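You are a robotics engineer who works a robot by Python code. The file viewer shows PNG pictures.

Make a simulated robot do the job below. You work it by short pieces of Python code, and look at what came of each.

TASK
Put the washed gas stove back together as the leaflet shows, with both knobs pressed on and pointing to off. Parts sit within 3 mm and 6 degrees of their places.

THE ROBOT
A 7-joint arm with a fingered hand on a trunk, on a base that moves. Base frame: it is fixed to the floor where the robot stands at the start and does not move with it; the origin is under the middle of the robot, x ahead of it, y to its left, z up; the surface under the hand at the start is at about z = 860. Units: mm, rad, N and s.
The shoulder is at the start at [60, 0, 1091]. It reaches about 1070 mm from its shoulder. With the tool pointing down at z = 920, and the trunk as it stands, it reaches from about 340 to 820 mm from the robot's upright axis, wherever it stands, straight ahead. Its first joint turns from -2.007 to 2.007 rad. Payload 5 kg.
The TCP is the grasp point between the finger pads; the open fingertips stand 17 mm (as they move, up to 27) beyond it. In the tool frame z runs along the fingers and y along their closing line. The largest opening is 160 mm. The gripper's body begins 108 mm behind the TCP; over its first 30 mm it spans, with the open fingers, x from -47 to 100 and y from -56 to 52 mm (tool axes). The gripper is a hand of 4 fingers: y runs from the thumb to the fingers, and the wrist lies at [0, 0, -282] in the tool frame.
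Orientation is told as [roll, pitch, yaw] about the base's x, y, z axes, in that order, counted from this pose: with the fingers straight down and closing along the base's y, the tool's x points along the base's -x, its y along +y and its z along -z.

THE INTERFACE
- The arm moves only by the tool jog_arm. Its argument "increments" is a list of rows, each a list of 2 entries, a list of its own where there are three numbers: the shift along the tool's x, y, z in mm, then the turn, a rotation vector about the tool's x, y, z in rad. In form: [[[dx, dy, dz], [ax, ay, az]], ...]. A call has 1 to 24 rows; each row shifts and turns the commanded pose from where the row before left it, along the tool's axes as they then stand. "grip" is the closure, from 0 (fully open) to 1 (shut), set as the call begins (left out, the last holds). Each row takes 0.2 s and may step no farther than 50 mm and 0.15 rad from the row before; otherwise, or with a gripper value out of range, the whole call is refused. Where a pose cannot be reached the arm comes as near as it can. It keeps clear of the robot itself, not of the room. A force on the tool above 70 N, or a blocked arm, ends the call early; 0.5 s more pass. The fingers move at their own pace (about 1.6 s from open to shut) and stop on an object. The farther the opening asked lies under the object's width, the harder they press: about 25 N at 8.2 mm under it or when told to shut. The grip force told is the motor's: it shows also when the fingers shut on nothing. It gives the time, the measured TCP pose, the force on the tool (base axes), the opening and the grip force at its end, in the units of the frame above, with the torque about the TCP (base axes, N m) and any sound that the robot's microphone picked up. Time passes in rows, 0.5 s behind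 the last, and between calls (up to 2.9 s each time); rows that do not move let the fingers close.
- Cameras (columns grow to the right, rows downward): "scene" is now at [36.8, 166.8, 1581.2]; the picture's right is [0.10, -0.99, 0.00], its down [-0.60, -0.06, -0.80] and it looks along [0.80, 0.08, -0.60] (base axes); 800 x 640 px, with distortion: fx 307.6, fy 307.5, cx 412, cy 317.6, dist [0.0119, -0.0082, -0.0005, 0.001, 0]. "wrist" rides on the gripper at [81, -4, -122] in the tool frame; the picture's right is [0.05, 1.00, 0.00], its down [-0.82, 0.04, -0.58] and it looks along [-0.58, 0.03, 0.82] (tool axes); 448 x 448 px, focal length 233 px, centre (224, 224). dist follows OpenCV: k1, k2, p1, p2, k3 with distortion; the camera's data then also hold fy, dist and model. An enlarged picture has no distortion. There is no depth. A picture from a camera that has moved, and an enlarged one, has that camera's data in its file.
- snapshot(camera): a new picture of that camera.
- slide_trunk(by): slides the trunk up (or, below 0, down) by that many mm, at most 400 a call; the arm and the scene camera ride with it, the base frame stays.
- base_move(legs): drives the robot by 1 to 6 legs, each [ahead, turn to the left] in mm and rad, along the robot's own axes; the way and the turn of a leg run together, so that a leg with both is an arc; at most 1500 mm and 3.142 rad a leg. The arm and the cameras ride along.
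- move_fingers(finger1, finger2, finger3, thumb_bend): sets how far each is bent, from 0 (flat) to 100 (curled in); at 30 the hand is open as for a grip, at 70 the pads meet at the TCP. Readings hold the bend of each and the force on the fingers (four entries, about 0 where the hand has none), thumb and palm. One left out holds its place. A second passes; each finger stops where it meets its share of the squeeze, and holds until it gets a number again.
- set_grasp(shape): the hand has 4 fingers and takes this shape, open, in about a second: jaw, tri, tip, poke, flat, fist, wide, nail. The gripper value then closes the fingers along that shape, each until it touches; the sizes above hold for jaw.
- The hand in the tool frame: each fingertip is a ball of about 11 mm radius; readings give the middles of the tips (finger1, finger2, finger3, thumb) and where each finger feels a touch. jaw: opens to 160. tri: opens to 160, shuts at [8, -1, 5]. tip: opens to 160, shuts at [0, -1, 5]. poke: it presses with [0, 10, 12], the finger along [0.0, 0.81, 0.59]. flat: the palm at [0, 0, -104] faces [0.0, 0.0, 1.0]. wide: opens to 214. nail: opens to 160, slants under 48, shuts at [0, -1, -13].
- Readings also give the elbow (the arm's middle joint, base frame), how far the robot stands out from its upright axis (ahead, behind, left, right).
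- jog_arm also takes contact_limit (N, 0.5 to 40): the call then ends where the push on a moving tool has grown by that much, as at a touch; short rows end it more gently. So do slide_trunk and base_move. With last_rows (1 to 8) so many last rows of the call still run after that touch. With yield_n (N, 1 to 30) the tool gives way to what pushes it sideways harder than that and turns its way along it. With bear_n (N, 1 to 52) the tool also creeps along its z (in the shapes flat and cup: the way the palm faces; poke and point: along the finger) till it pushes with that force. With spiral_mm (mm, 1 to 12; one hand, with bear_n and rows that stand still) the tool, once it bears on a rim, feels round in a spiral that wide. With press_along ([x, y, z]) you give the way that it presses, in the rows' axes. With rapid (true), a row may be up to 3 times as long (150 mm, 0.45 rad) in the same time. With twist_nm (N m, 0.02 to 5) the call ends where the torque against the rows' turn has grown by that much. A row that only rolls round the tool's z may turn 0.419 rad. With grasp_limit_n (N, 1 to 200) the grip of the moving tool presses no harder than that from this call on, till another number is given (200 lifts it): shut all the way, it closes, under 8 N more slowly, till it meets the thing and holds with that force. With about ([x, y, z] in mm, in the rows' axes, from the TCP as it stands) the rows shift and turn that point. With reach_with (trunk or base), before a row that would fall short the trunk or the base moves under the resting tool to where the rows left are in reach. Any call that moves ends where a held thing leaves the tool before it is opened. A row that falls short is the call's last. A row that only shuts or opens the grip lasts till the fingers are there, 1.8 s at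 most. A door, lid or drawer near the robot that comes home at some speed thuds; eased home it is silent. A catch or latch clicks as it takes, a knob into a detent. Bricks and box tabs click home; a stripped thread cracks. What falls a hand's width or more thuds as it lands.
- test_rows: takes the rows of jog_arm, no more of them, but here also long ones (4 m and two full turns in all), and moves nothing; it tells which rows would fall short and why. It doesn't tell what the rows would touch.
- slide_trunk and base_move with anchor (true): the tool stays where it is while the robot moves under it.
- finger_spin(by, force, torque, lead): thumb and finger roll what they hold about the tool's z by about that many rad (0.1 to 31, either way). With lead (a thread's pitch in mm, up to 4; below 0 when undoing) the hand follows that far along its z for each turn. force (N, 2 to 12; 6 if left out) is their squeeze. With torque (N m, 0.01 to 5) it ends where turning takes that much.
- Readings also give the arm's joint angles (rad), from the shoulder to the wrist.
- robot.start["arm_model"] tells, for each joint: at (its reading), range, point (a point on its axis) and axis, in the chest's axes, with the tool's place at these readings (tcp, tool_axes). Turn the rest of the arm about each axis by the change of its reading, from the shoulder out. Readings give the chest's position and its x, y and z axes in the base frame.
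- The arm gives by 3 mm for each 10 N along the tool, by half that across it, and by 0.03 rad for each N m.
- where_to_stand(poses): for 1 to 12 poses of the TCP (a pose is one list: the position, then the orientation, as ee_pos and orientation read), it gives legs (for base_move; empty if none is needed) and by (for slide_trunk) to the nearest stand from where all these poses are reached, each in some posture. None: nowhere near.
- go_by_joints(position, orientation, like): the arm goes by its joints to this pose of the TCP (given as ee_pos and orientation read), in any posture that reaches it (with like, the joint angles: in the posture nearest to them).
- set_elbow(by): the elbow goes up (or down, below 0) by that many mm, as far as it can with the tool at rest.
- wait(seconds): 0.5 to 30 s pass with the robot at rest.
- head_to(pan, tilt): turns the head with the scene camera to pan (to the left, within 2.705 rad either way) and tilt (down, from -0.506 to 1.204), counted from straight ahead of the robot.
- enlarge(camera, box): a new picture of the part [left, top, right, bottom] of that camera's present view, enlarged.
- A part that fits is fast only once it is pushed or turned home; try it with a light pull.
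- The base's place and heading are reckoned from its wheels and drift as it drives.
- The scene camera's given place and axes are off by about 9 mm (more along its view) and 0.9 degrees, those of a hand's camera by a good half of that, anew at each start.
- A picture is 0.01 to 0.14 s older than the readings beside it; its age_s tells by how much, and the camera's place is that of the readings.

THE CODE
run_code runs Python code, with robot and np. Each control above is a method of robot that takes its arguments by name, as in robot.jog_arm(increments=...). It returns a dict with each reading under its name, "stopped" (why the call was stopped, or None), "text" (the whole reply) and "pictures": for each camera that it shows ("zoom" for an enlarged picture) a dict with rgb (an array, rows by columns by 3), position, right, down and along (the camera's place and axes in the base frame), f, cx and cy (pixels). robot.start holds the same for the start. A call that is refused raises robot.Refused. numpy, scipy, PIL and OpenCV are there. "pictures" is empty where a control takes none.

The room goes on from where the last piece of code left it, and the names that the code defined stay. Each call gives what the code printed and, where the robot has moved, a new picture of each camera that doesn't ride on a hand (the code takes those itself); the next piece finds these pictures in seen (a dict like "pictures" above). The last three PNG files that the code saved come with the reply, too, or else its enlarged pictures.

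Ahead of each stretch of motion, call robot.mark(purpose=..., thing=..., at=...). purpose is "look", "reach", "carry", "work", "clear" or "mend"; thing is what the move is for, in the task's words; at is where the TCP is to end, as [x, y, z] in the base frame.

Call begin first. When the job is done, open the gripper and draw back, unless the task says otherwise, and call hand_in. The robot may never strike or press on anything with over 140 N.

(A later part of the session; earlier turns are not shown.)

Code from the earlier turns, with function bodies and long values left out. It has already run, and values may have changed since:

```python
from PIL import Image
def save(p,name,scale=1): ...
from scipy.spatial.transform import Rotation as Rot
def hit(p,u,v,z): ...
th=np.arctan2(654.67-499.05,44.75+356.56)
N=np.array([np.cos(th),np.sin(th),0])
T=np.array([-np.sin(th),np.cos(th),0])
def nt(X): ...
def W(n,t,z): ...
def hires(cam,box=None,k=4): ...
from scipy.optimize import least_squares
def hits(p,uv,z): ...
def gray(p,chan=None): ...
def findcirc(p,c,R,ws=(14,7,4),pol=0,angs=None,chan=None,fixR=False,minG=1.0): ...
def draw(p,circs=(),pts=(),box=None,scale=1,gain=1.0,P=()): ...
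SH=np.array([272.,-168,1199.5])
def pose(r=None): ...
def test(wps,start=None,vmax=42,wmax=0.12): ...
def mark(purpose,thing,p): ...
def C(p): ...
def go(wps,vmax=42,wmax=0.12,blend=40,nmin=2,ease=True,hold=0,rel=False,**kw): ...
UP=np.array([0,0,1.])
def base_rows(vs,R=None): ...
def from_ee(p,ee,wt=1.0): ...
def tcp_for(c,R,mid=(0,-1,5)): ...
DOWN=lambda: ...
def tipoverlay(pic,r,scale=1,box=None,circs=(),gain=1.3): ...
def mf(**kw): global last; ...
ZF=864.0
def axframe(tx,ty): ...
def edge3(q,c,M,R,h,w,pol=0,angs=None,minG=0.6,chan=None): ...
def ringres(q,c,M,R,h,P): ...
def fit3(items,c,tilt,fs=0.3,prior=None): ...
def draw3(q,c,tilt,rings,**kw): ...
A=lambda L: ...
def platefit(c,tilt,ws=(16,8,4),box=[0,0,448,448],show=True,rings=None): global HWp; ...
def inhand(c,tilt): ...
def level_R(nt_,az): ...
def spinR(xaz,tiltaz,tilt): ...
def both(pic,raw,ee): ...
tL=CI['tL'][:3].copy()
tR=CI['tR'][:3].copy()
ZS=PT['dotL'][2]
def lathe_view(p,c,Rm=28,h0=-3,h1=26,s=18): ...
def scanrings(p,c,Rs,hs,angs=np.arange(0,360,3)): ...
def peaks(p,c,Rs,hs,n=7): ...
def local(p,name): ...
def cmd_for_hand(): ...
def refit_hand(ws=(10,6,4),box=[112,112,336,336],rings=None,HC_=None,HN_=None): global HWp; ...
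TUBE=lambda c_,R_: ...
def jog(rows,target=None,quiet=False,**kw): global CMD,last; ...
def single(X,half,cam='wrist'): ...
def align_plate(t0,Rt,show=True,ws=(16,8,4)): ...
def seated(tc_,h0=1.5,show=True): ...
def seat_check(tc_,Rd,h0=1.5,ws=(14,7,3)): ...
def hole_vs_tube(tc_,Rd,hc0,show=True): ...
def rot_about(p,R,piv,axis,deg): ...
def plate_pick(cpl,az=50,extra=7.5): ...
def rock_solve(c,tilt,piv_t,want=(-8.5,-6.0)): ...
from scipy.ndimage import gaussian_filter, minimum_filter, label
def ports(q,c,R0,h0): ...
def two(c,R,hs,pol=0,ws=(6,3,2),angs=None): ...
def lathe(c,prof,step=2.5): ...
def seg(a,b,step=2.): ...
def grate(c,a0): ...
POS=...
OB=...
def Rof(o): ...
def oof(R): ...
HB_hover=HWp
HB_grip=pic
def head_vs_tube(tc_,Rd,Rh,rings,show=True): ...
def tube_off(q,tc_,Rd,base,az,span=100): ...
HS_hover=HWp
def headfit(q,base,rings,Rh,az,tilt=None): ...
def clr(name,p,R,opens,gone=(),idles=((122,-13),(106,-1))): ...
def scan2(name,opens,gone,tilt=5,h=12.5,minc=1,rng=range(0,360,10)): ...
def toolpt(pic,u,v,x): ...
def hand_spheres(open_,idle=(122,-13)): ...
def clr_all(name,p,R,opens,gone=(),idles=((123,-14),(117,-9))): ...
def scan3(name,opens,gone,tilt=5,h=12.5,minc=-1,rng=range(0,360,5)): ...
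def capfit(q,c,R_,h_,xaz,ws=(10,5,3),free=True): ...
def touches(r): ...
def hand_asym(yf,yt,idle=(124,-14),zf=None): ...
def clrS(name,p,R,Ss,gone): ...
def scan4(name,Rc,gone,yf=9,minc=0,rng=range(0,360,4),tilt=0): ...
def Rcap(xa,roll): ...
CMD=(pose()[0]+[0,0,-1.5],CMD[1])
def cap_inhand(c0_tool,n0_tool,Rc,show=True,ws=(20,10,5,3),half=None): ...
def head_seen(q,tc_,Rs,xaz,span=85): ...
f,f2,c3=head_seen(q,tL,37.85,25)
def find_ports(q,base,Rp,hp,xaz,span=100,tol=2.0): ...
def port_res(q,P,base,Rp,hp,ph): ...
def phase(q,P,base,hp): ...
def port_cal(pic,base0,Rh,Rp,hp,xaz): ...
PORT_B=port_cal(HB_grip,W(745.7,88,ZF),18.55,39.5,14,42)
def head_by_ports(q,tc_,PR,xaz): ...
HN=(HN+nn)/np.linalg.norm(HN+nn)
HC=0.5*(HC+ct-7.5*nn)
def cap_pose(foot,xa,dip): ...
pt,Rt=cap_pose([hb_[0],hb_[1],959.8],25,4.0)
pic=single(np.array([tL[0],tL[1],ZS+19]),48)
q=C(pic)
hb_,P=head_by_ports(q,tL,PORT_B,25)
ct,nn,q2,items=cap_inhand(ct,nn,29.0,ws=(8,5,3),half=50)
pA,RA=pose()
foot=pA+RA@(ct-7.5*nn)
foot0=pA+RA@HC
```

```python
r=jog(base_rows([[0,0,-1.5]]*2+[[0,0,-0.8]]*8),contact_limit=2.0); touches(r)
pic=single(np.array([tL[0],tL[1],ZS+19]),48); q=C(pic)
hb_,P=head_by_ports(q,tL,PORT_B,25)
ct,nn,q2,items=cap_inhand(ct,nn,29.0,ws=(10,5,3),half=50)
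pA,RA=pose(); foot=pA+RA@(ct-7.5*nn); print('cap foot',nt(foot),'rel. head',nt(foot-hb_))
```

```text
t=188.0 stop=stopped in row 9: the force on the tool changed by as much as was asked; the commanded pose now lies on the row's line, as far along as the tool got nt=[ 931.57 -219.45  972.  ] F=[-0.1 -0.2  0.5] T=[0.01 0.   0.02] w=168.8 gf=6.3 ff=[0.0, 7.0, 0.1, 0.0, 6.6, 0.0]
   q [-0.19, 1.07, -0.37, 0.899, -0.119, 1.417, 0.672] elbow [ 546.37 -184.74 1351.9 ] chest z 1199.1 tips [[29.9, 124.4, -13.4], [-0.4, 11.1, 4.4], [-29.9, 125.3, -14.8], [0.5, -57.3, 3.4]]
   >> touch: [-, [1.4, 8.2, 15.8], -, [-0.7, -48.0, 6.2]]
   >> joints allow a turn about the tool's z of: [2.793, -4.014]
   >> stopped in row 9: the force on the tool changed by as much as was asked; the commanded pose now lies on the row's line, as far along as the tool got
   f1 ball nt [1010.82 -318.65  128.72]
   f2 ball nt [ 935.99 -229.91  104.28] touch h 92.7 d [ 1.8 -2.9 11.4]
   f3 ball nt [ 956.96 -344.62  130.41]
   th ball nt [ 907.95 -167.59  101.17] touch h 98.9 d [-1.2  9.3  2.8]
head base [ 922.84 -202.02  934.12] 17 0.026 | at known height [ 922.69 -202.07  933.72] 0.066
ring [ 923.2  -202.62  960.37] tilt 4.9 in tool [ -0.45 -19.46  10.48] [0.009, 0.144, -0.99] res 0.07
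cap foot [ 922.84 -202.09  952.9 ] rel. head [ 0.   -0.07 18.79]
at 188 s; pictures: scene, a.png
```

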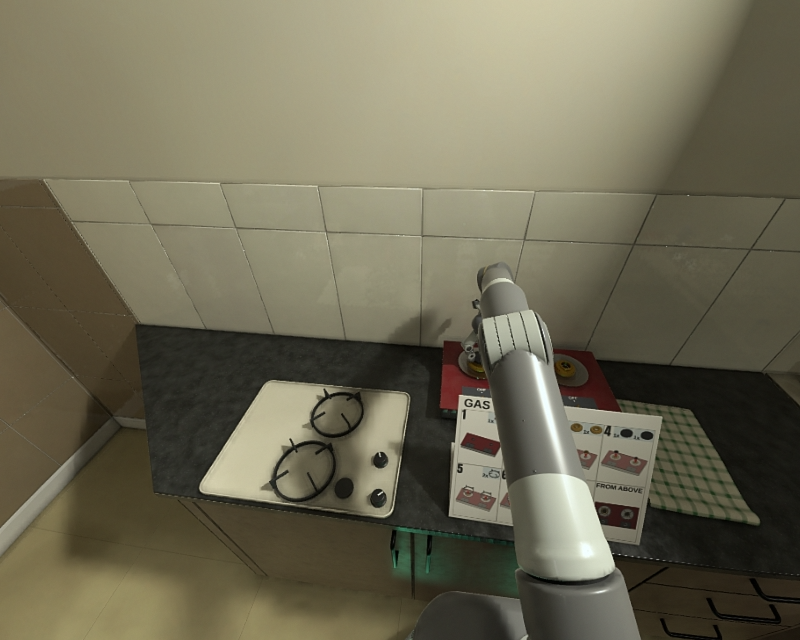

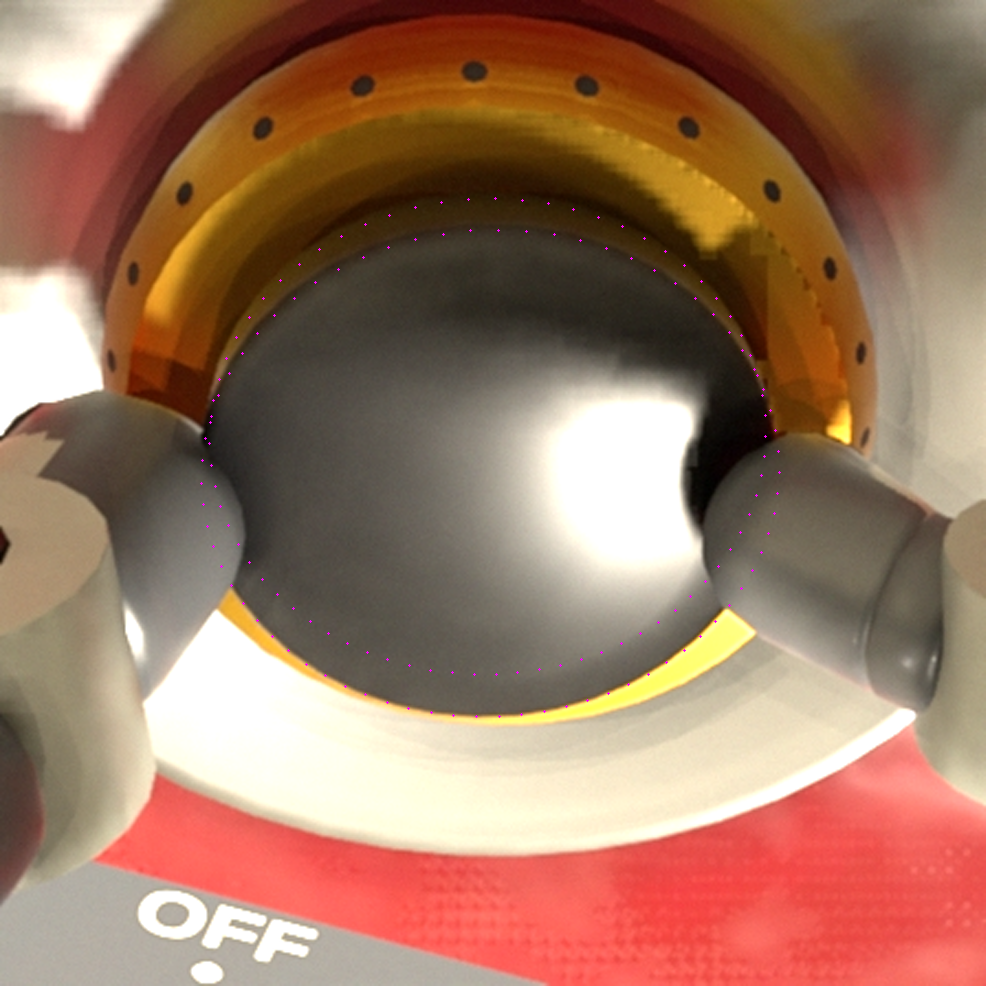

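```python
pA,RA=pose(); mark('clear','big cap',pA+[0,0,40])
r=mf(finger2=65,thumb_bend=41,finger1=0,finger3=0); touches(r)
def cap_seat(tc_,PR,Rc,xaz,half):
    pic=single(np.array([tc_[0],tc_[1],ZS+21]),half); q=C(pic)
    hb_,P=head_by_ports(q,tc_,PR,xaz)
    p_,R_=pose(); ct,nn,q2,items=cap_inhand(R_.T@(hb_+[0,0,25.5]-p_),R_.T@UP,Rc,ws=(14,7,3),half=half)
    foot=p_+R_@(ct-7.5*nn); print('cap foot rel. head',nt(foot-hb_))
    return pic
pic=cap_seat(tL,PORT_B,29.0,25,50)
```

```text
t=189.2 stop=None nt=[ 931.7 -219.4  971.7] F=[-0.7 -0.3  0.9] T=[-0.01 -0.01  0.02] w=185.2 gf=0.1 ff=[0.0, 0.0, 0.0, 0.0, 0.0, 0.0]
   q [-0.188, 1.07, -0.37, 0.899, -0.117, 1.417, 0.672] elbow [ 546.37 -184.74 1351.9 ] chest z 1199.1 tips [[29.6, 124.6, -14.9], [-0.7, 21.6, 5.5], [-29.5, 126.0, -15.8], [-0.6, -72.4, 4.0]]
   >> mean force: [-0.14, -0.27, 0.33]
   bend [0.0, 65.0, 0.0, 43.0]
   f1 ball nt [1010.96 -318.72  129.56]
   f2 ball nt [ 940.33 -239.52  103.44]
   f3 ball nt [ 958.   -344.98  130.77]
   th ball nt [ 900.59 -154.4    99.58]
head base [ 922.76 -201.98  934.16] 17 0.034 | at known height [ 922.59 -202.03  933.72] 0.08
ring [ 929.09 -200.27  971.49] tilt 11.7 in tool [  5.74 -18.41  -0.86] [-0.163, 0.182, -0.97] res 0.26
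cap foot rel. head [ 7.01  3.07 29.98]
at 189 s; pictures: scene, a.png
```

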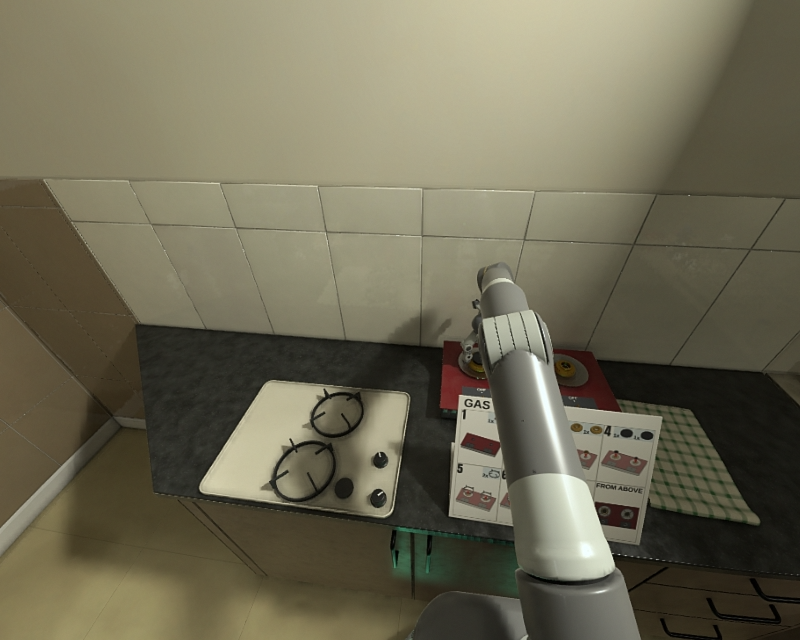

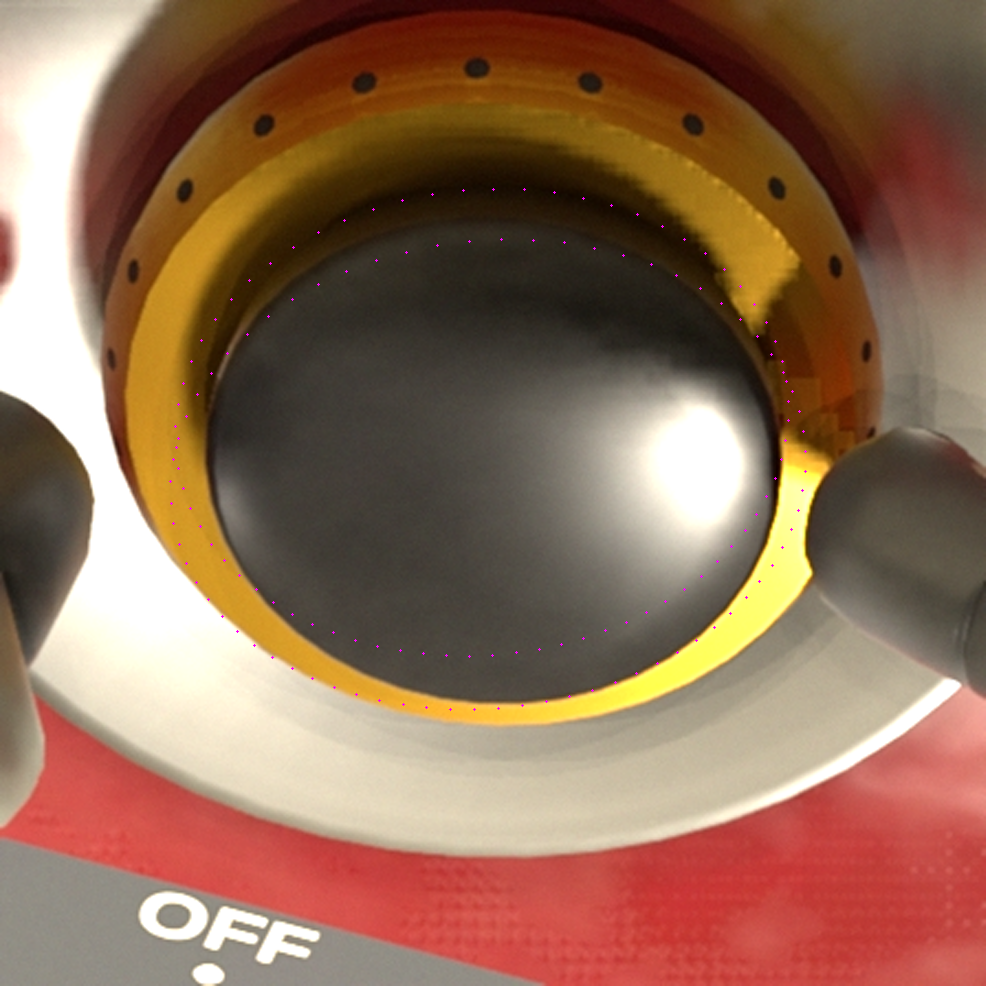

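```python
def cap_seat(tc_,PR,Rc,xaz,half):
    pic=single(np.array([tc_[0],tc_[1],ZS+21]),half); q=C(pic)
    hb_,P=head_by_ports(q,tc_,PR,xaz)
    im=q['rgb'].astype(np.float32); sat=(im[...,0]-im[...,2])/(im.sum(2)+12)*400
    q2=dict(q); q2['rgb']=np.repeat(np.clip(sat,0,255)[...,None],3,2).astype(np.uint8)
    c=hb_+[0,0,25.5]; tilt=np.zeros(2)
    for w in (10,5,3):
        M=axframe(*tilt); items=[(q2,Rc,0,edge3(q2,c,M,Rc,0,w,1,angs=np.arange(0,360,2.),minG=1))]; c,tilt,res=fit3(items,c,tilt)
    M=axframe(*tilt); print('cap foot rel. head',nt(c-7.5*M[:,2]-hb_),'tilt',np.degrees(np.linalg.norm(tilt)).round(1),nt(M[:,2]).round(3),'res',np.median(np.abs(res)).round(2),len(items[0][3]))
    Image.fromarray(draw3(q,c,tilt,[(Rc,0)],scale=2.2,gain=2.0)).save('a.png')
    return pic
pic=cap_seat(tL,PORT_B,29.0,25,50)
```

```text
head base [ 922.77 -201.98  934.17] 18 0.042 | at known height [ 922.6  -202.04  933.72] 0.088
cap foot rel. head [-0.32 -0.31 15.67] tilt 3.0 [ 0.04 -0.04  1.  ] res 0.13 180
at 189 s; pictures: a.png
```

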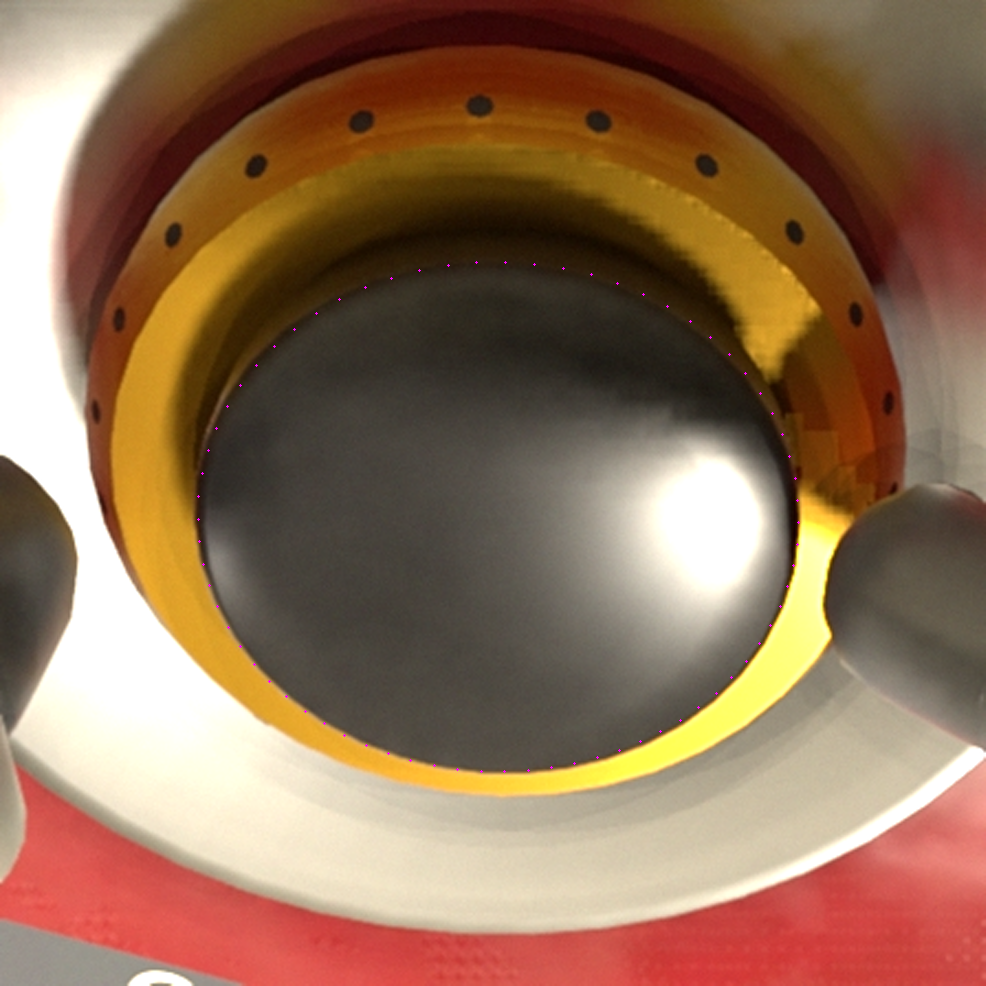

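```python
def grate(c,a0):
    P=[lathe(c,[(73,9),(80,9),(77,10),(80,2),(73,2)])]
    for k in range(4):
        a_=np.radians(a0+90*k); e=np.array([np.cos(a_),np.sin(a_),0]); s_=np.array([-e[1],e[0],0]); o=np.array([c[0],c[1],0])
        for w in (-2.5,2.5):
            for r_ in (74,85): P.append(seg(o+e*r_+s_*w+[0,0,1],o+e*r_+s_*w+[0,0,42]))
            for h in (34,42): P.append(seg(o+e*35+s_*w+[0,0,h],o+e*85+s_*w+[0,0,h]))
    return np.vstack(P)
OB['g2']=grate(POS['g2'],45); OB['g1']=grate(POS['g1'],45); TREES={}
for xa in range(30,62,3):
    R_=Rcap(xa,0.8); p_=tcp_for(W(*POS['cs'],ZF+12),R_,(0,-32.8,2.6))
    print(xa,clrS('cs',p_,R_,[hand_asym(3.9,-73,(125,-15),1.7),hand_asym(11,-50,(125,-15),4.4)],('hb','hs','cb')))
pA,RA=pose(); RcS=Rcap(45,0.8); gCs=tcp_for(W(*POS['cs'],ZF+12),RcS,(0,-32.8,2.6))
for xa in (10,-20,-45):
    pt,Rt=cap_pose([tR[0],tR[1],953],xa,4.0); print(xa,'wrist dist',np.linalg.norm(pt-282*Rt[:,2]-SH))
    test([(pA+[0,0,45],RA),(W(700,80,1000),RcS),(gCs+[0,0,20],RcS),(W(700,80,1000),RcS),(W(880,-150,1010),Rcap(25,-4)),(pt+[0,0,30],Rt),(pt,Rt)])
print(np.linalg.norm(pA-282*RA[:,2]-SH))
```

```text
30 {'f2': (23.7, 'k1'), 'th': (4.8, 'g2'), 'f1': (4.6, 'tray'), 'f3': (15.4, 'tray')}
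33 {'f2': (21.3, 'k1'), 'th': (6.7, 'g2'), 'f1': (6.7, 'tray'), 'f3': (13.2, 'tray')}
36 {'f2': (19.4, 'k1'), 'th': (8.6, 'g2'), 'f1': (10.2, 'tray'), 'f3': (10.8, 'tray')}
39 {'f2': (17.7, 'k1'), 'th': (8.8, 'tray'), 'f1': (14.5, 'k1'), 'f3': (8.4, 'tray')}
42 {'f2': (16.6, 'k1'), 'th': (7.4, 'tray'), 'f1': (15.8, 'k1'), 'f3': (6.2, 'tray')}
45 {'f2': (15.8, 'k1'), 'th': (6.1, 'tray'), 'f1': (18.1, 'k1'), 'f3': (4.6, 'tray')}
48 {'f2': (15.6, 'k1'), 'th': (4.8, 'tray'), 'f1': (21.2, 'k1'), 'f3': (4.3, 'tray')}
51 {'f2': (15.8, 'k1'), 'th': (3.7, 'tray'), 'f1': (24.9, 'k1'), 'f3': (4.4, 'tray')}
54 {'f2': (16.5, 'k1'), 'th': (2.7, 'tray'), 'f1': (29.3, 'k1'), 'f3': (6.2, 'tray')}
57 {'f2': (17.8, 'k1'), 'th': (1.6, 'tray'), 'f1': (33.9, 'k1'), 'f3': (9.5, 'tray')}
60 {'f2': (19.4, 'k1'), 'th': (0.6, 'tray'), 'f1': (38.9, 'k1'), 'f3': (14.0, 'tray')}
10 wrist dist 770.119958748051
every row is in reach
fingertips at the last pose, as now bent (base frame): [[1135.0, -211.0, 995.0], [1056.0, -139.0, 967.0], [1084.0, -243.0, 996.0], [1008.0, -60.0, 963.0]]
-20 wrist dist 768.8375955502306
every row is in reach
fingertips at the last pose, as now bent (base frame): [[1068.0, -247.0, 994.0], [1036.0, -145.0, 967.0], [1008.0, -249.0, 996.0], [1034.0, -52.0, 963.0]]
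-45 wrist dist 767.666677535863
every row is in reach
fingertips at the last pose, as now bent (base frame): [[1004.0, -247.0, 994.0], [1018.0, -142.0, 967.0], [949.0, -224.0, 995.0], [1056.0, -57.0, 963.0]]
736.7622887278952
at 189 s; pictures: scene
```

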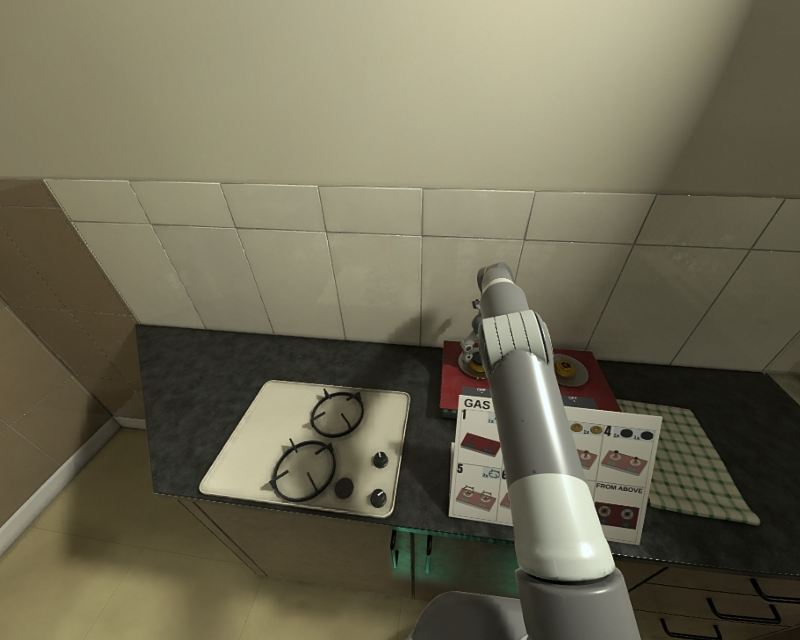

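```python
RcS=Rcap(37,0.8); midc=np.array([0,-32.8,2.6]); gCs=tcp_for(W(*POS['cs'],ZF+12),RcS,midc)
pA,RA=pose()
mark('reach','small cap',gCs)
r=go([(pA+[0,0,42],RA),(W(780,0,1010),Rcap(30,-1)),(gCs+W(12,-8,70),RcS),(gCs+[0,0,17],RcS)],vmax=44,blend=45)
r=mf(finger2=73,thumb_bend=42); touches(r)
NP3=from_ee(hires('wrist',[0,112,448,336]),pose()); Image.fromarray(tipoverlay(NP3,r,gain=1.3,scale=0.8)).save('a.png')
cs_=findcirc(C(NP3),W(*POS['cs'],ZF+7.5),24,ws=(12,6,3),pol=1); pA,RA=pose(); print(nt(cs_['c']),cs_['R'],'in tool',RA.T@(cs_['c']-pA))
```

```text
t=193.1 stop=None nt=[519.41 120.24 894.8 ] F=[ 0.1 -0.7 -0.4] T=[-0.06  0.03  0.02] w=188.7 gf=0.2 ff=[0.1, 0.1, 0.0, 0.0, 0.1, 0.0] err=[ 1.25  2.26 -0.34] rot=[-0.03 -0.05 -0.06]
   q [-1.002, 0.632, -0.23, 1.976, 0.113, 0.653, 1.374] elbow [ 333.04  -35.08 1485.6 ] chest z 1199.1 tips [[29.1, 128.1, -18.7], [-0.7, 21.6, 5.5], [-29.5, 126.0, -15.8], [1.0, -73.4, 4.9]]
   >> joints allow a turn about the tool's z of: [2.967, -5.236]
t=194.2 stop=None nt=[519.32 120.28 895.2 ] F=[0.  0.2 0.5] T=[-0.02  0.02 -0.02] w=186.8 gf=0.1 ff=[0.0, 0.0, 0.1, 0.0, 0.1, 0.0]
   q [-1.0, 0.63, -0.229, 1.976, 0.113, 0.653, 1.372] elbow [ 333.04  -35.08 1485.6 ] chest z 1199.1 tips [[29.1, 128.1, -18.7], [-0.3, 4.9, 3.3], [-29.5, 126.0, -15.8], [0.5, -71.1, 3.7]]
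   >> mean force: [-0.03, -0.03, 0.02]
   bend [0.0, 73.0, 0.0, 43.0]
   f1 ball nt [619.69  35.19  48.23]
   f2 ball nt [522.   116.22  27.84]
   f3 ball nt [571.57   1.68  45.36]
   th ball nt [476.96 177.44  28.42]
[499.3  144.34 871.5 ] 24.059021445375887 in tool [ -1.53 -30.95  24.1 ]
at 194 s; pictures: scene, a.png
```

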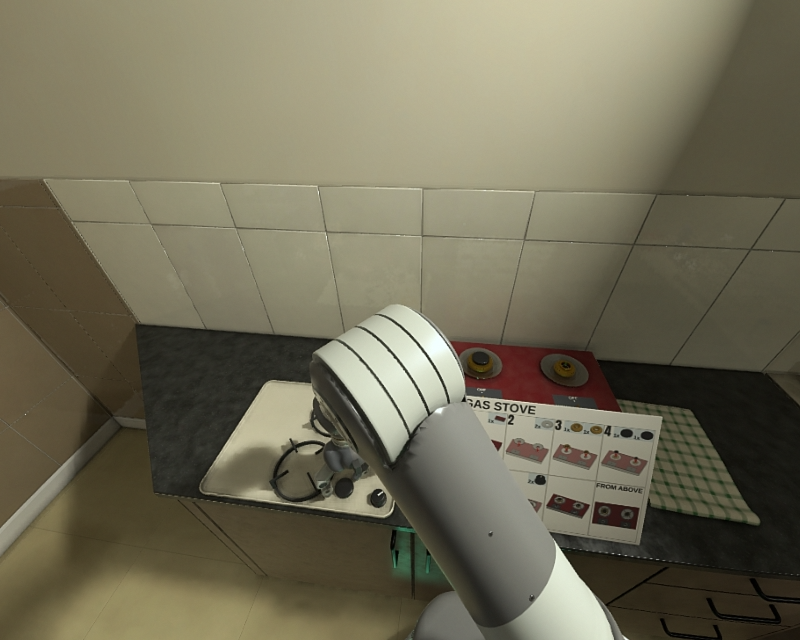

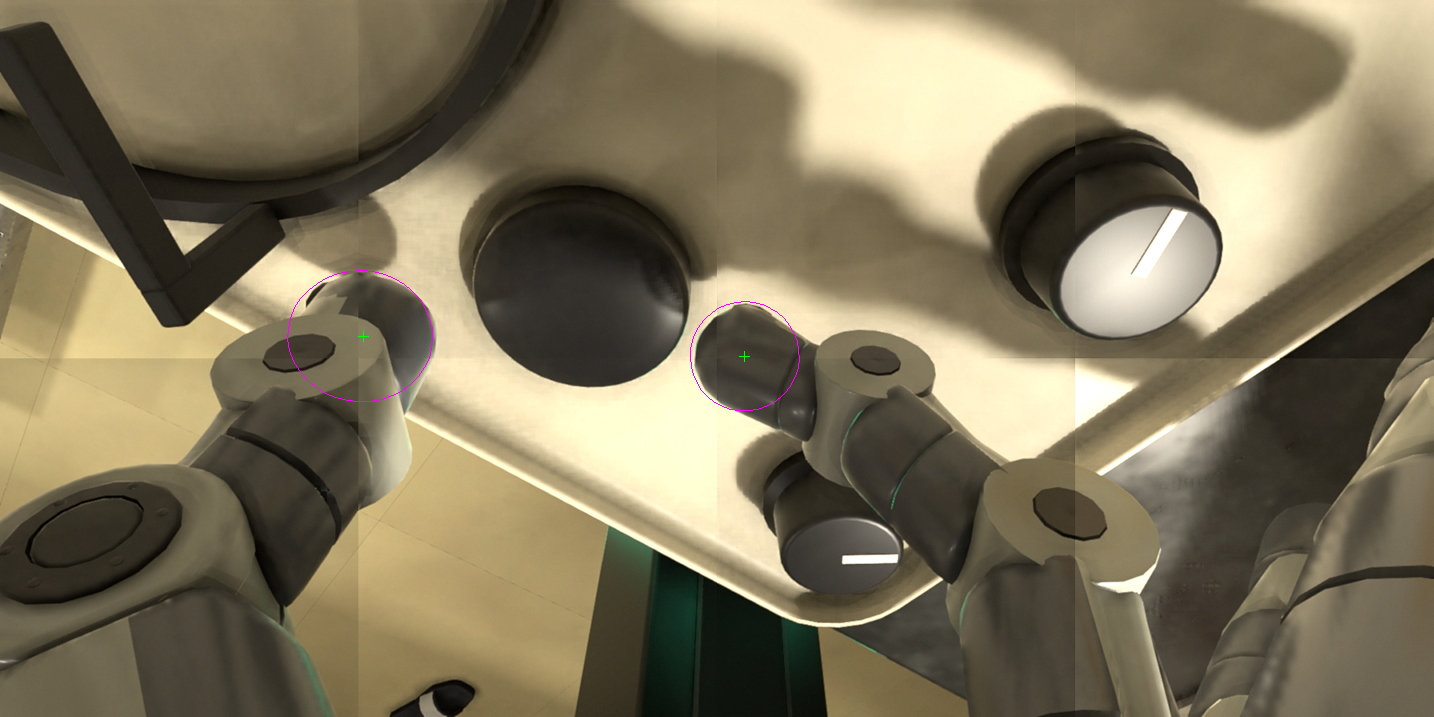

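```python
pA,RA=pose(); ey=RA@np.array([0,1.,0]); ey[2]=0; ex=RA@np.array([1.,0,0]); ex[2]=0
d=ey*1.1+ex*(-1.5)
r=jog(base_rows([d+[0,0,-4],[0,0,-4.5],[0,0,-4],[0,0,-2]]+[[0,0,-0.7]]*8),contact_limit=3.5)
touches(r)
NP3=from_ee(hires('wrist',[56,112,280,336]),pose()); Image.fromarray(tipoverlay(NP3,r,gain=1.3)).save('a.png')
cs_=findcirc(C(NP3),W(*POS['cs'],ZF+7.5),24,ws=(12,6,3),pol=1); pA,RA=pose(); print(nt(cs_['c']),cs_['R'],'in tool',RA.T@(cs_['c']-pA))
```

```text
t=197.2 stop=stopped in row 12: the force on the tool changed by as much as was asked; the commanded pose now lies on the row's line, as far along as the tool got nt=[516.72 119.68 878.9 ] F=[-1.3  0.5  2.4] T=[0.14 0.24 0.01] w=184.4 gf=1.4 ff=[0.0, 0.0, 0.1, 0.0, 3.2, 0.0]
   q [-0.977, 0.66, -0.208, 1.981, 0.145, 0.611, 1.361] elbow [ 340.85  -32.11 1482.1 ] chest z 1199.1 tips [[29.1, 128.1, -18.7], [-0.2, 3.4, 2.2], [-29.5, 126.0, -15.8], [0.1, -68.0, 4.8]]
   >> touch: [-, -, -, [-1.5, -73.9, 16.3]]
   >> joints allow a turn about the tool's z of: [2.793, -5.236]
   >> stopped in row 12: the force on the tool changed by as much as was asked; the commanded pose now lies on the row's line, as far along as the tool got
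   f1 ball nt [617.09  34.34  30.71]
   f2 ball nt [518.58 116.88  12.62]
   f3 ball nt [568.92   0.9   27.74]
   th ball nt [475.94 174.21  11.67] touch h 0.3 d [-1.6 -5.9 11.5]
[498.36 144.86 871.5 ] 24.074704573999245 in tool [  0.41 -30.99   8.12]
at 197 s; pictures: scene, a.png
```

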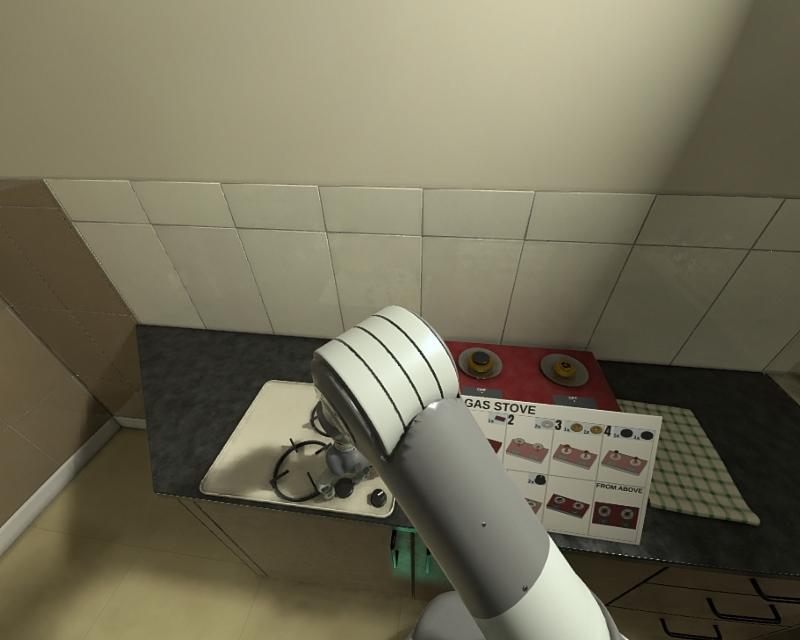

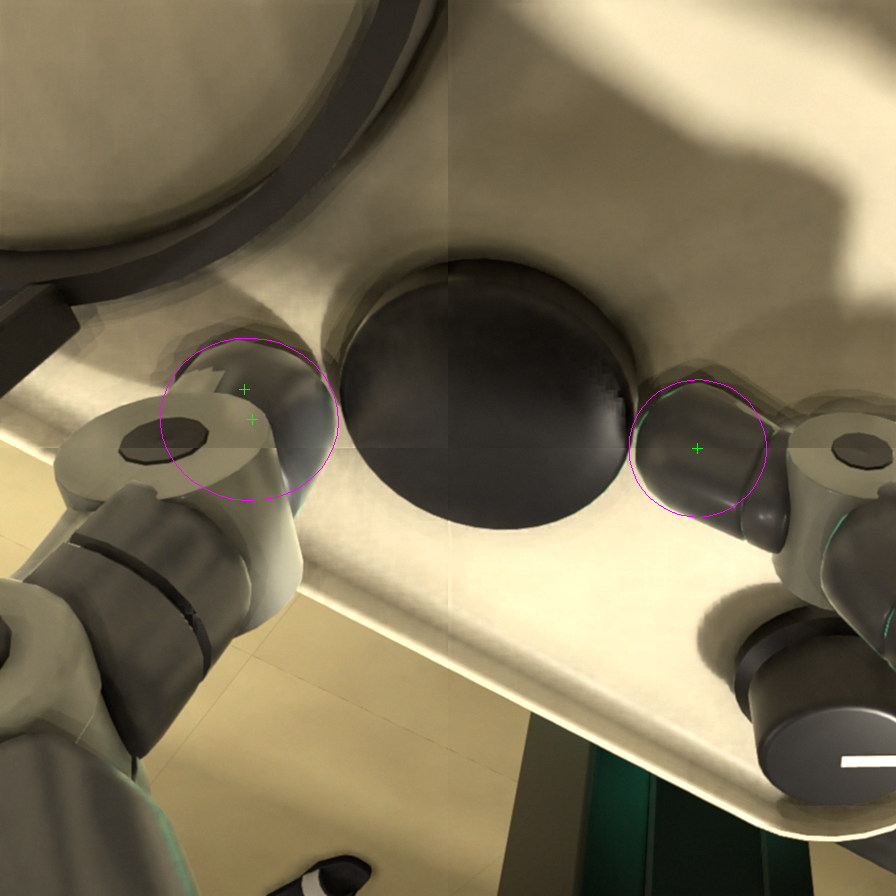

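```python
r=jog([[[0,0,0.9],[0.013,0,0]]]); touches(r)
if max(r['finger forces'])<5.0:
    r=mf(thumb_bend=52); touches(r)
NP3=from_ee(hires('wrist',[56,112,280,336]),pose()); Image.fromarray(tipoverlay(NP3,r,gain=1.3)).save('a.png')
```

```text
t=197.9 stop=None nt=[518.53 115.76 878.  ] F=[ 1.2 -1.3  3.5] T=[0.06 0.08 0.02] w=190.8 gf=2.0 ff=[0.0, 2.3, 0.0, 0.1, 1.5, 0.0]
   q [-0.969, 0.661, -0.202, 1.983, 0.148, 0.606, 1.353] elbow [ 340.43  -31.52 1481.9 ] chest z 1199.2 tips [[29.1, 128.1, -18.7], [0.1, 3.7, 1.6], [-29.5, 126.0, -15.8], [-0.2, -75.1, 4.6]]
   >> touch: [-, [0.2, 0.2, 14.0], -, [0.2, -73.8, 15.2]]
   >> joints allow a turn about the tool's z of: [2.793, -5.236]
   f1 ball nt [618.69  30.08  29.26]
   f2 ball nt [520.8  112.89  12.3 ] touch h -0.0 d [ 0.1 -3.5 12.4]
   f3 ball nt [570.41  -3.2   26.36]
   th ball nt [473.42 175.92  11.43] touch h 0.8 d [ 0.4  1.3 10.6]
t=198.9 stop=None nt=[516.11 120.02 879.3 ] F=[-2.2  1.1  5.7] T=[0.21 0.37 0.02] w=181.1 gf=2.6 ff=[0.0, 0.2, 0.1, 0.1, 5.8, 0.0]
   q [-0.956, 0.658, -0.19, 1.983, 0.159, 0.607, 1.34] elbow [ 344.24  -33.31 1482.3 ] chest z 1199.1 tips [[29.1, 128.1, -18.7], [0.1, 3.7, 1.6], [-29.5, 126.0, -15.8], [0.7, -65.0, 6.2]]
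   >> mean force: [-2.11, 1.06, 5.92]
   >> touch: [-, -, -, [-0.8, -70.6, 17.6]]
   bend [0.0, 73.0, 0.0, 47.0]
   f1 ball nt [616.71  34.59  28.92]
   f2 ball nt [518.37 117.18  13.55]
   f3 ball nt [568.55   1.15  25.99]
   th ball nt [477.49 172.56  11.71] touch h 0.5 d [-1.5 -5.6 11.4]
at 199 s; pictures: scene, a.png
```

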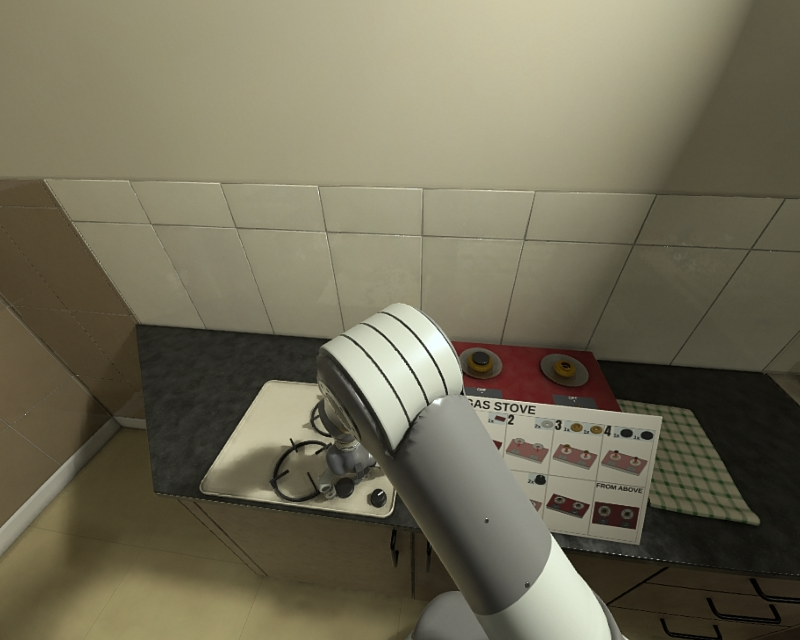

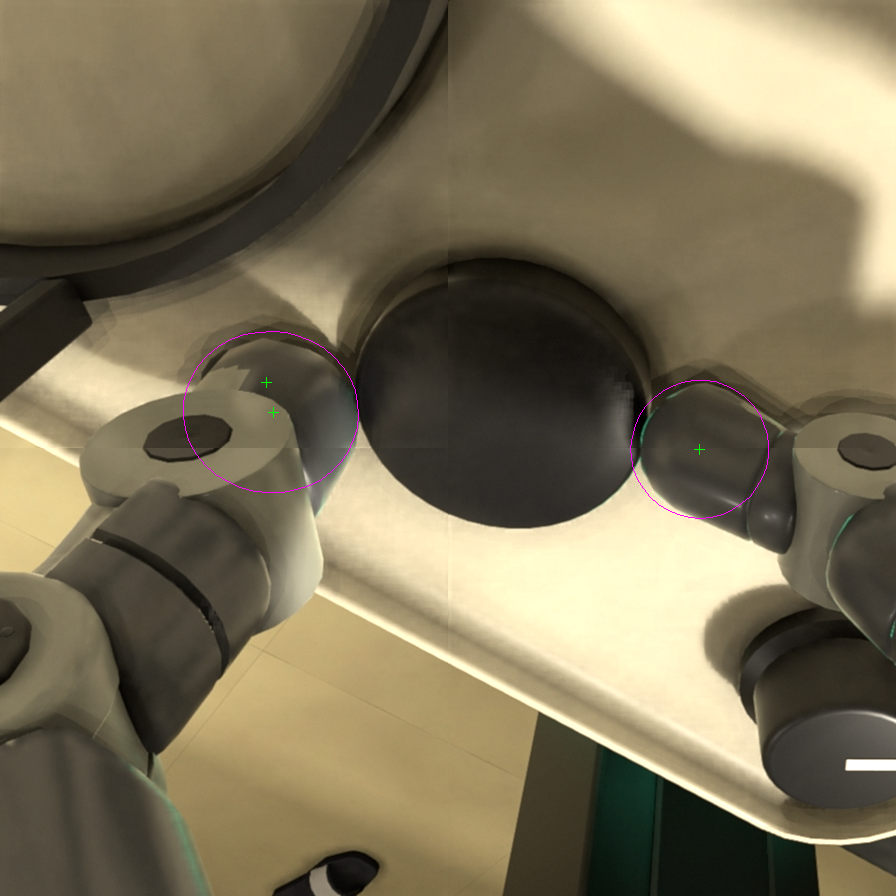

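```python
r=jog([[[0,0,0.6],[0.018,0,0]],[[0,0,0.5],[0.016,0,0]]]); touches(r)
r=mf(thumb_bend=52); touches(r)
NP3=from_ee(hires('wrist',[56,112,280,336]),pose()); Image.fromarray(tipoverlay(NP3,r,gain=1.3)).save('a.png')
```

```text
t=199.8 stop=None nt=[517.49 117.77 877.7 ] F=[-1.1  0.2  5.7] T=[0.   0.06 0.04] w=179.1 gf=5.2 ff=[0.0, 7.1, 0.0, 0.1, 3.6, 0.0]
   q [-0.911, 0.656, -0.161, 1.984, 0.18, 0.602, 1.3] elbow [ 352.27  -38.89 1482.7 ] chest z 1199.1 tips [[29.1, 128.1, -18.7], [0.2, 3.2, 1.5], [-29.5, 126.0, -15.8], [-0.1, -61.8, 6.2]]
   >> touch: [-, [-0.4, -2.2, 9.6], -, [0.0, -53.4, 9.9]]
   >> joints allow a turn about the tool's z of: [2.793, -5.236]
   f1 ball nt [618.67  32.5   23.59]
   f2 ball nt [519.51 115.43  11.99] touch h 4.3 d [-0.6 -5.4  8.1]
   f3 ball nt [570.58  -1.07  20.96]
   th ball nt [479.9  167.18  11.71] touch h 7.5 d [0.1 8.4 3.7]
t=200.7 stop=None nt=[515.51 120.15 878.7 ] F=[-4.6  3.1  8.2] T=[-0.01  0.02 -0.04] w=172.8 gf=14.1 ff=[0.0, 15.9, 0.0, 0.0, 12.2, 0.1]
   q [-0.918, 0.654, -0.162, 1.984, 0.18, 0.604, 1.306] elbow [ 350.8   -38.54 1484.  ] chest z 1198.4 tips [[29.1, 128.1, -18.7], [0.3, 7.3, 2.8], [-29.5, 126.0, -15.8], [-0.5, -56.4, 5.4]]
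   >> mean force: [-3.56, 2.28, 7.88]
   >> touch: [-, [0.3, 2.2, 9.6], -, [-0.1, -47.6, 7.8]]
   bend [0.0, 72.0, 0.0, 48.0]
   f1 ball nt [616.85  35.07  24.65]
   f2 ball nt [520.05 114.68  11.41] touch h 5.0 d [ 0.  -5.1  6.8]
   f3 ball nt [568.83   1.4   21.9 ]
   th ball nt [480.81 164.91  13.14] touch h 10.2 d [0.4 8.8 2.4]
at 201 s; pictures: scene, a.png
```

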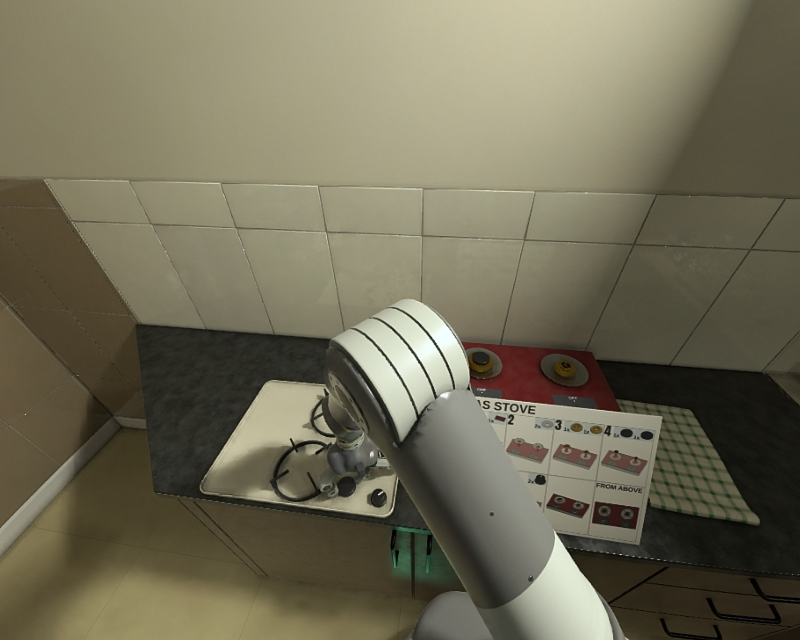

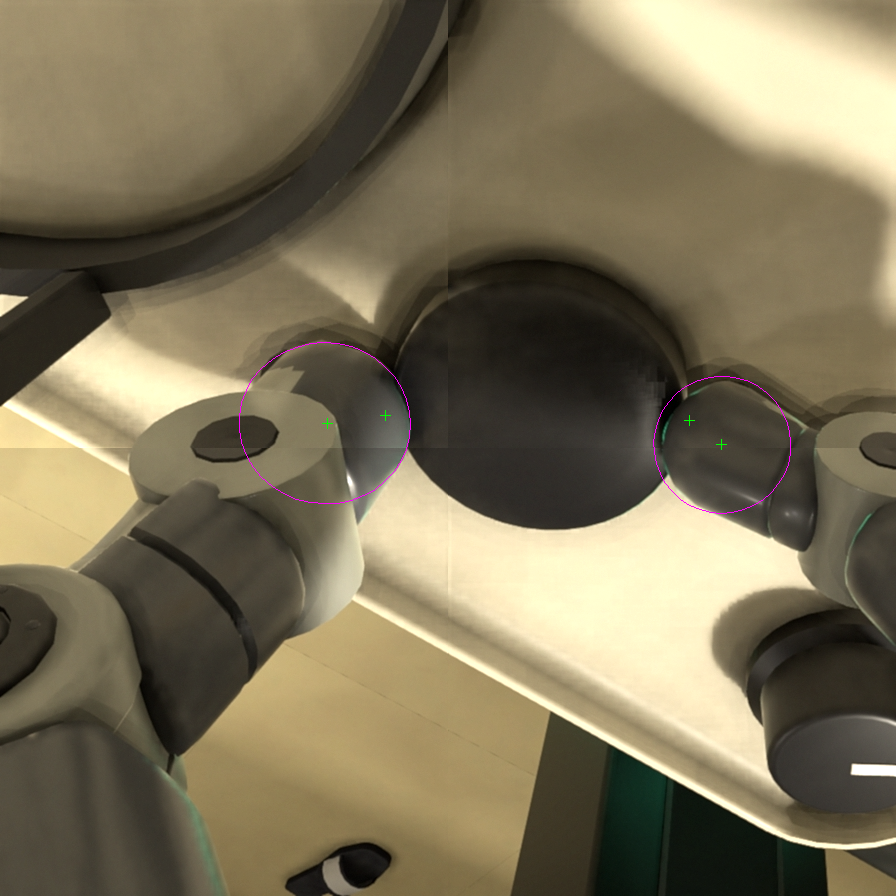

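```python
mark('carry','small cap',np.array([tR[0],tR[1],ZS+23+15]))
CMD=(pose()[0]+[0,0,-1.5],CMD[1])
r=jog(base_rows([[0,0,d] for d in (1,1.5,2,3,5,7,5)])); touches(r)
NP3=from_ee(hires('wrist',[56,112,280,336]),pose()); Image.fromarray(tipoverlay(NP3,r,gain=1.3)).save('b.png')
if r['finger forces'][4]>2:
    ct,nn,q,items=cap_inhand([0.5,-15.5,10],[0,0.14,-0.985],24.0)
```

```text
t=202.6 stop=None nt=[517.74 118.42 899.6 ] F=[ 0.   0.3 -0.3] T=[-0.05  0.   -0.04] w=161.7 gf=2.1 ff=[0.0, 2.1, 0.0, 0.1, 1.8, 0.1]
   q [-0.932, 0.609, -0.183, 1.991, 0.148, 0.651, 1.309] elbow [ 341.47  -52.08 1495.4 ] chest z 1199.3 tips [[29.1, 128.1, -18.7], [0.5, 13.3, 7.3], [-29.5, 126.0, -15.8], [0.5, -44.9, 2.3]]
   >> touch: [-, [4.3, 10.4, 18.0], -, [1.8, -33.5, 6.2]]
   >> joints allow a turn about the tool's z of: [2.967, -5.236]
   f1 ball nt [618.55  32.79  46.14]
   f2 ball nt [525.83 108.47  27.48] touch h 17.0 d [ 3.8 -2.9 10.7]
   f3 ball nt [570.34  -0.6   43.49]
   th ball nt [491.12 154.66  36.13] touch h 31.5 d [ 1.3 11.4  3.9]
at 203 s; pictures: scene, b.png
```

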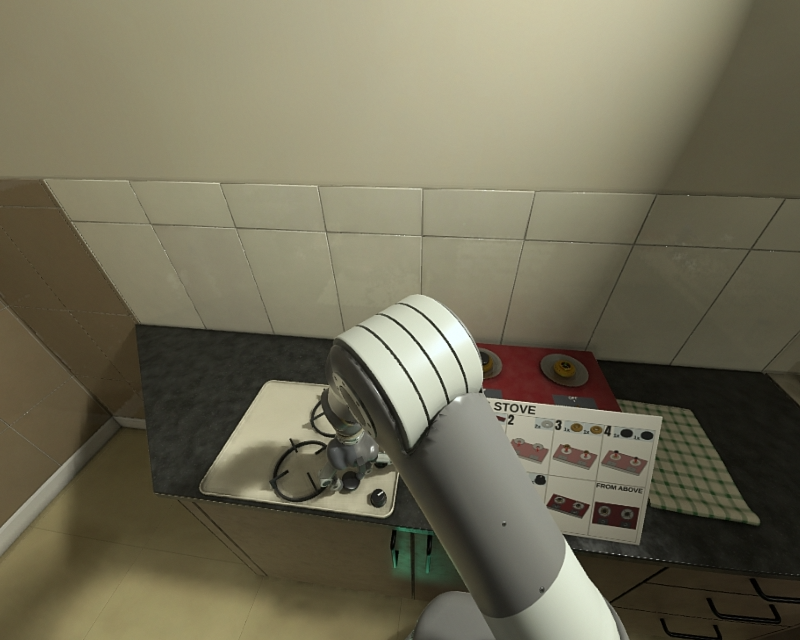

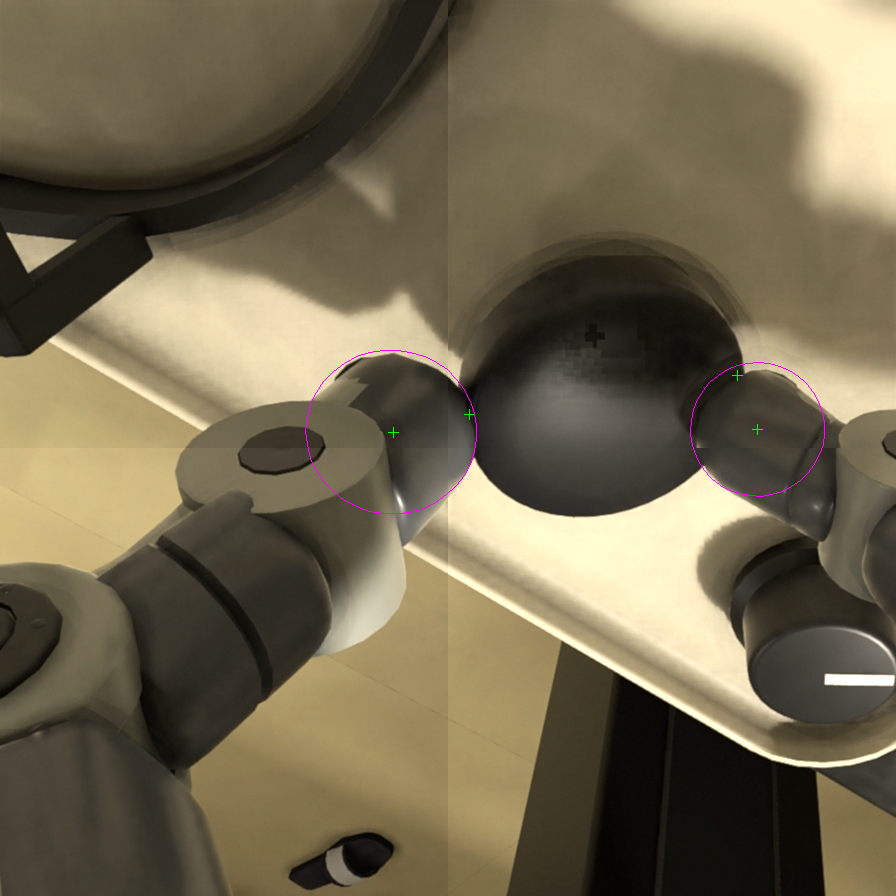

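```python
ct,nn,q,items=cap_inhand([2,-11.5,12.5],[-0.2,0.22,-0.95],24.0,ws=(24,12,6,3))
save(q,'b.png',2.2)
Image.fromarray(draw(q,P=[items[0][3]],scale=2.2,gain=3.0)).save('b.png')
```

```text
ring [511.14 128.1  888.39] tilt 22.1 in tool [  0.56 -10.97  11.93] [-0.047, 0.315, -0.948] res 0.03
at 203 s; pictures: a.png, b.png
```

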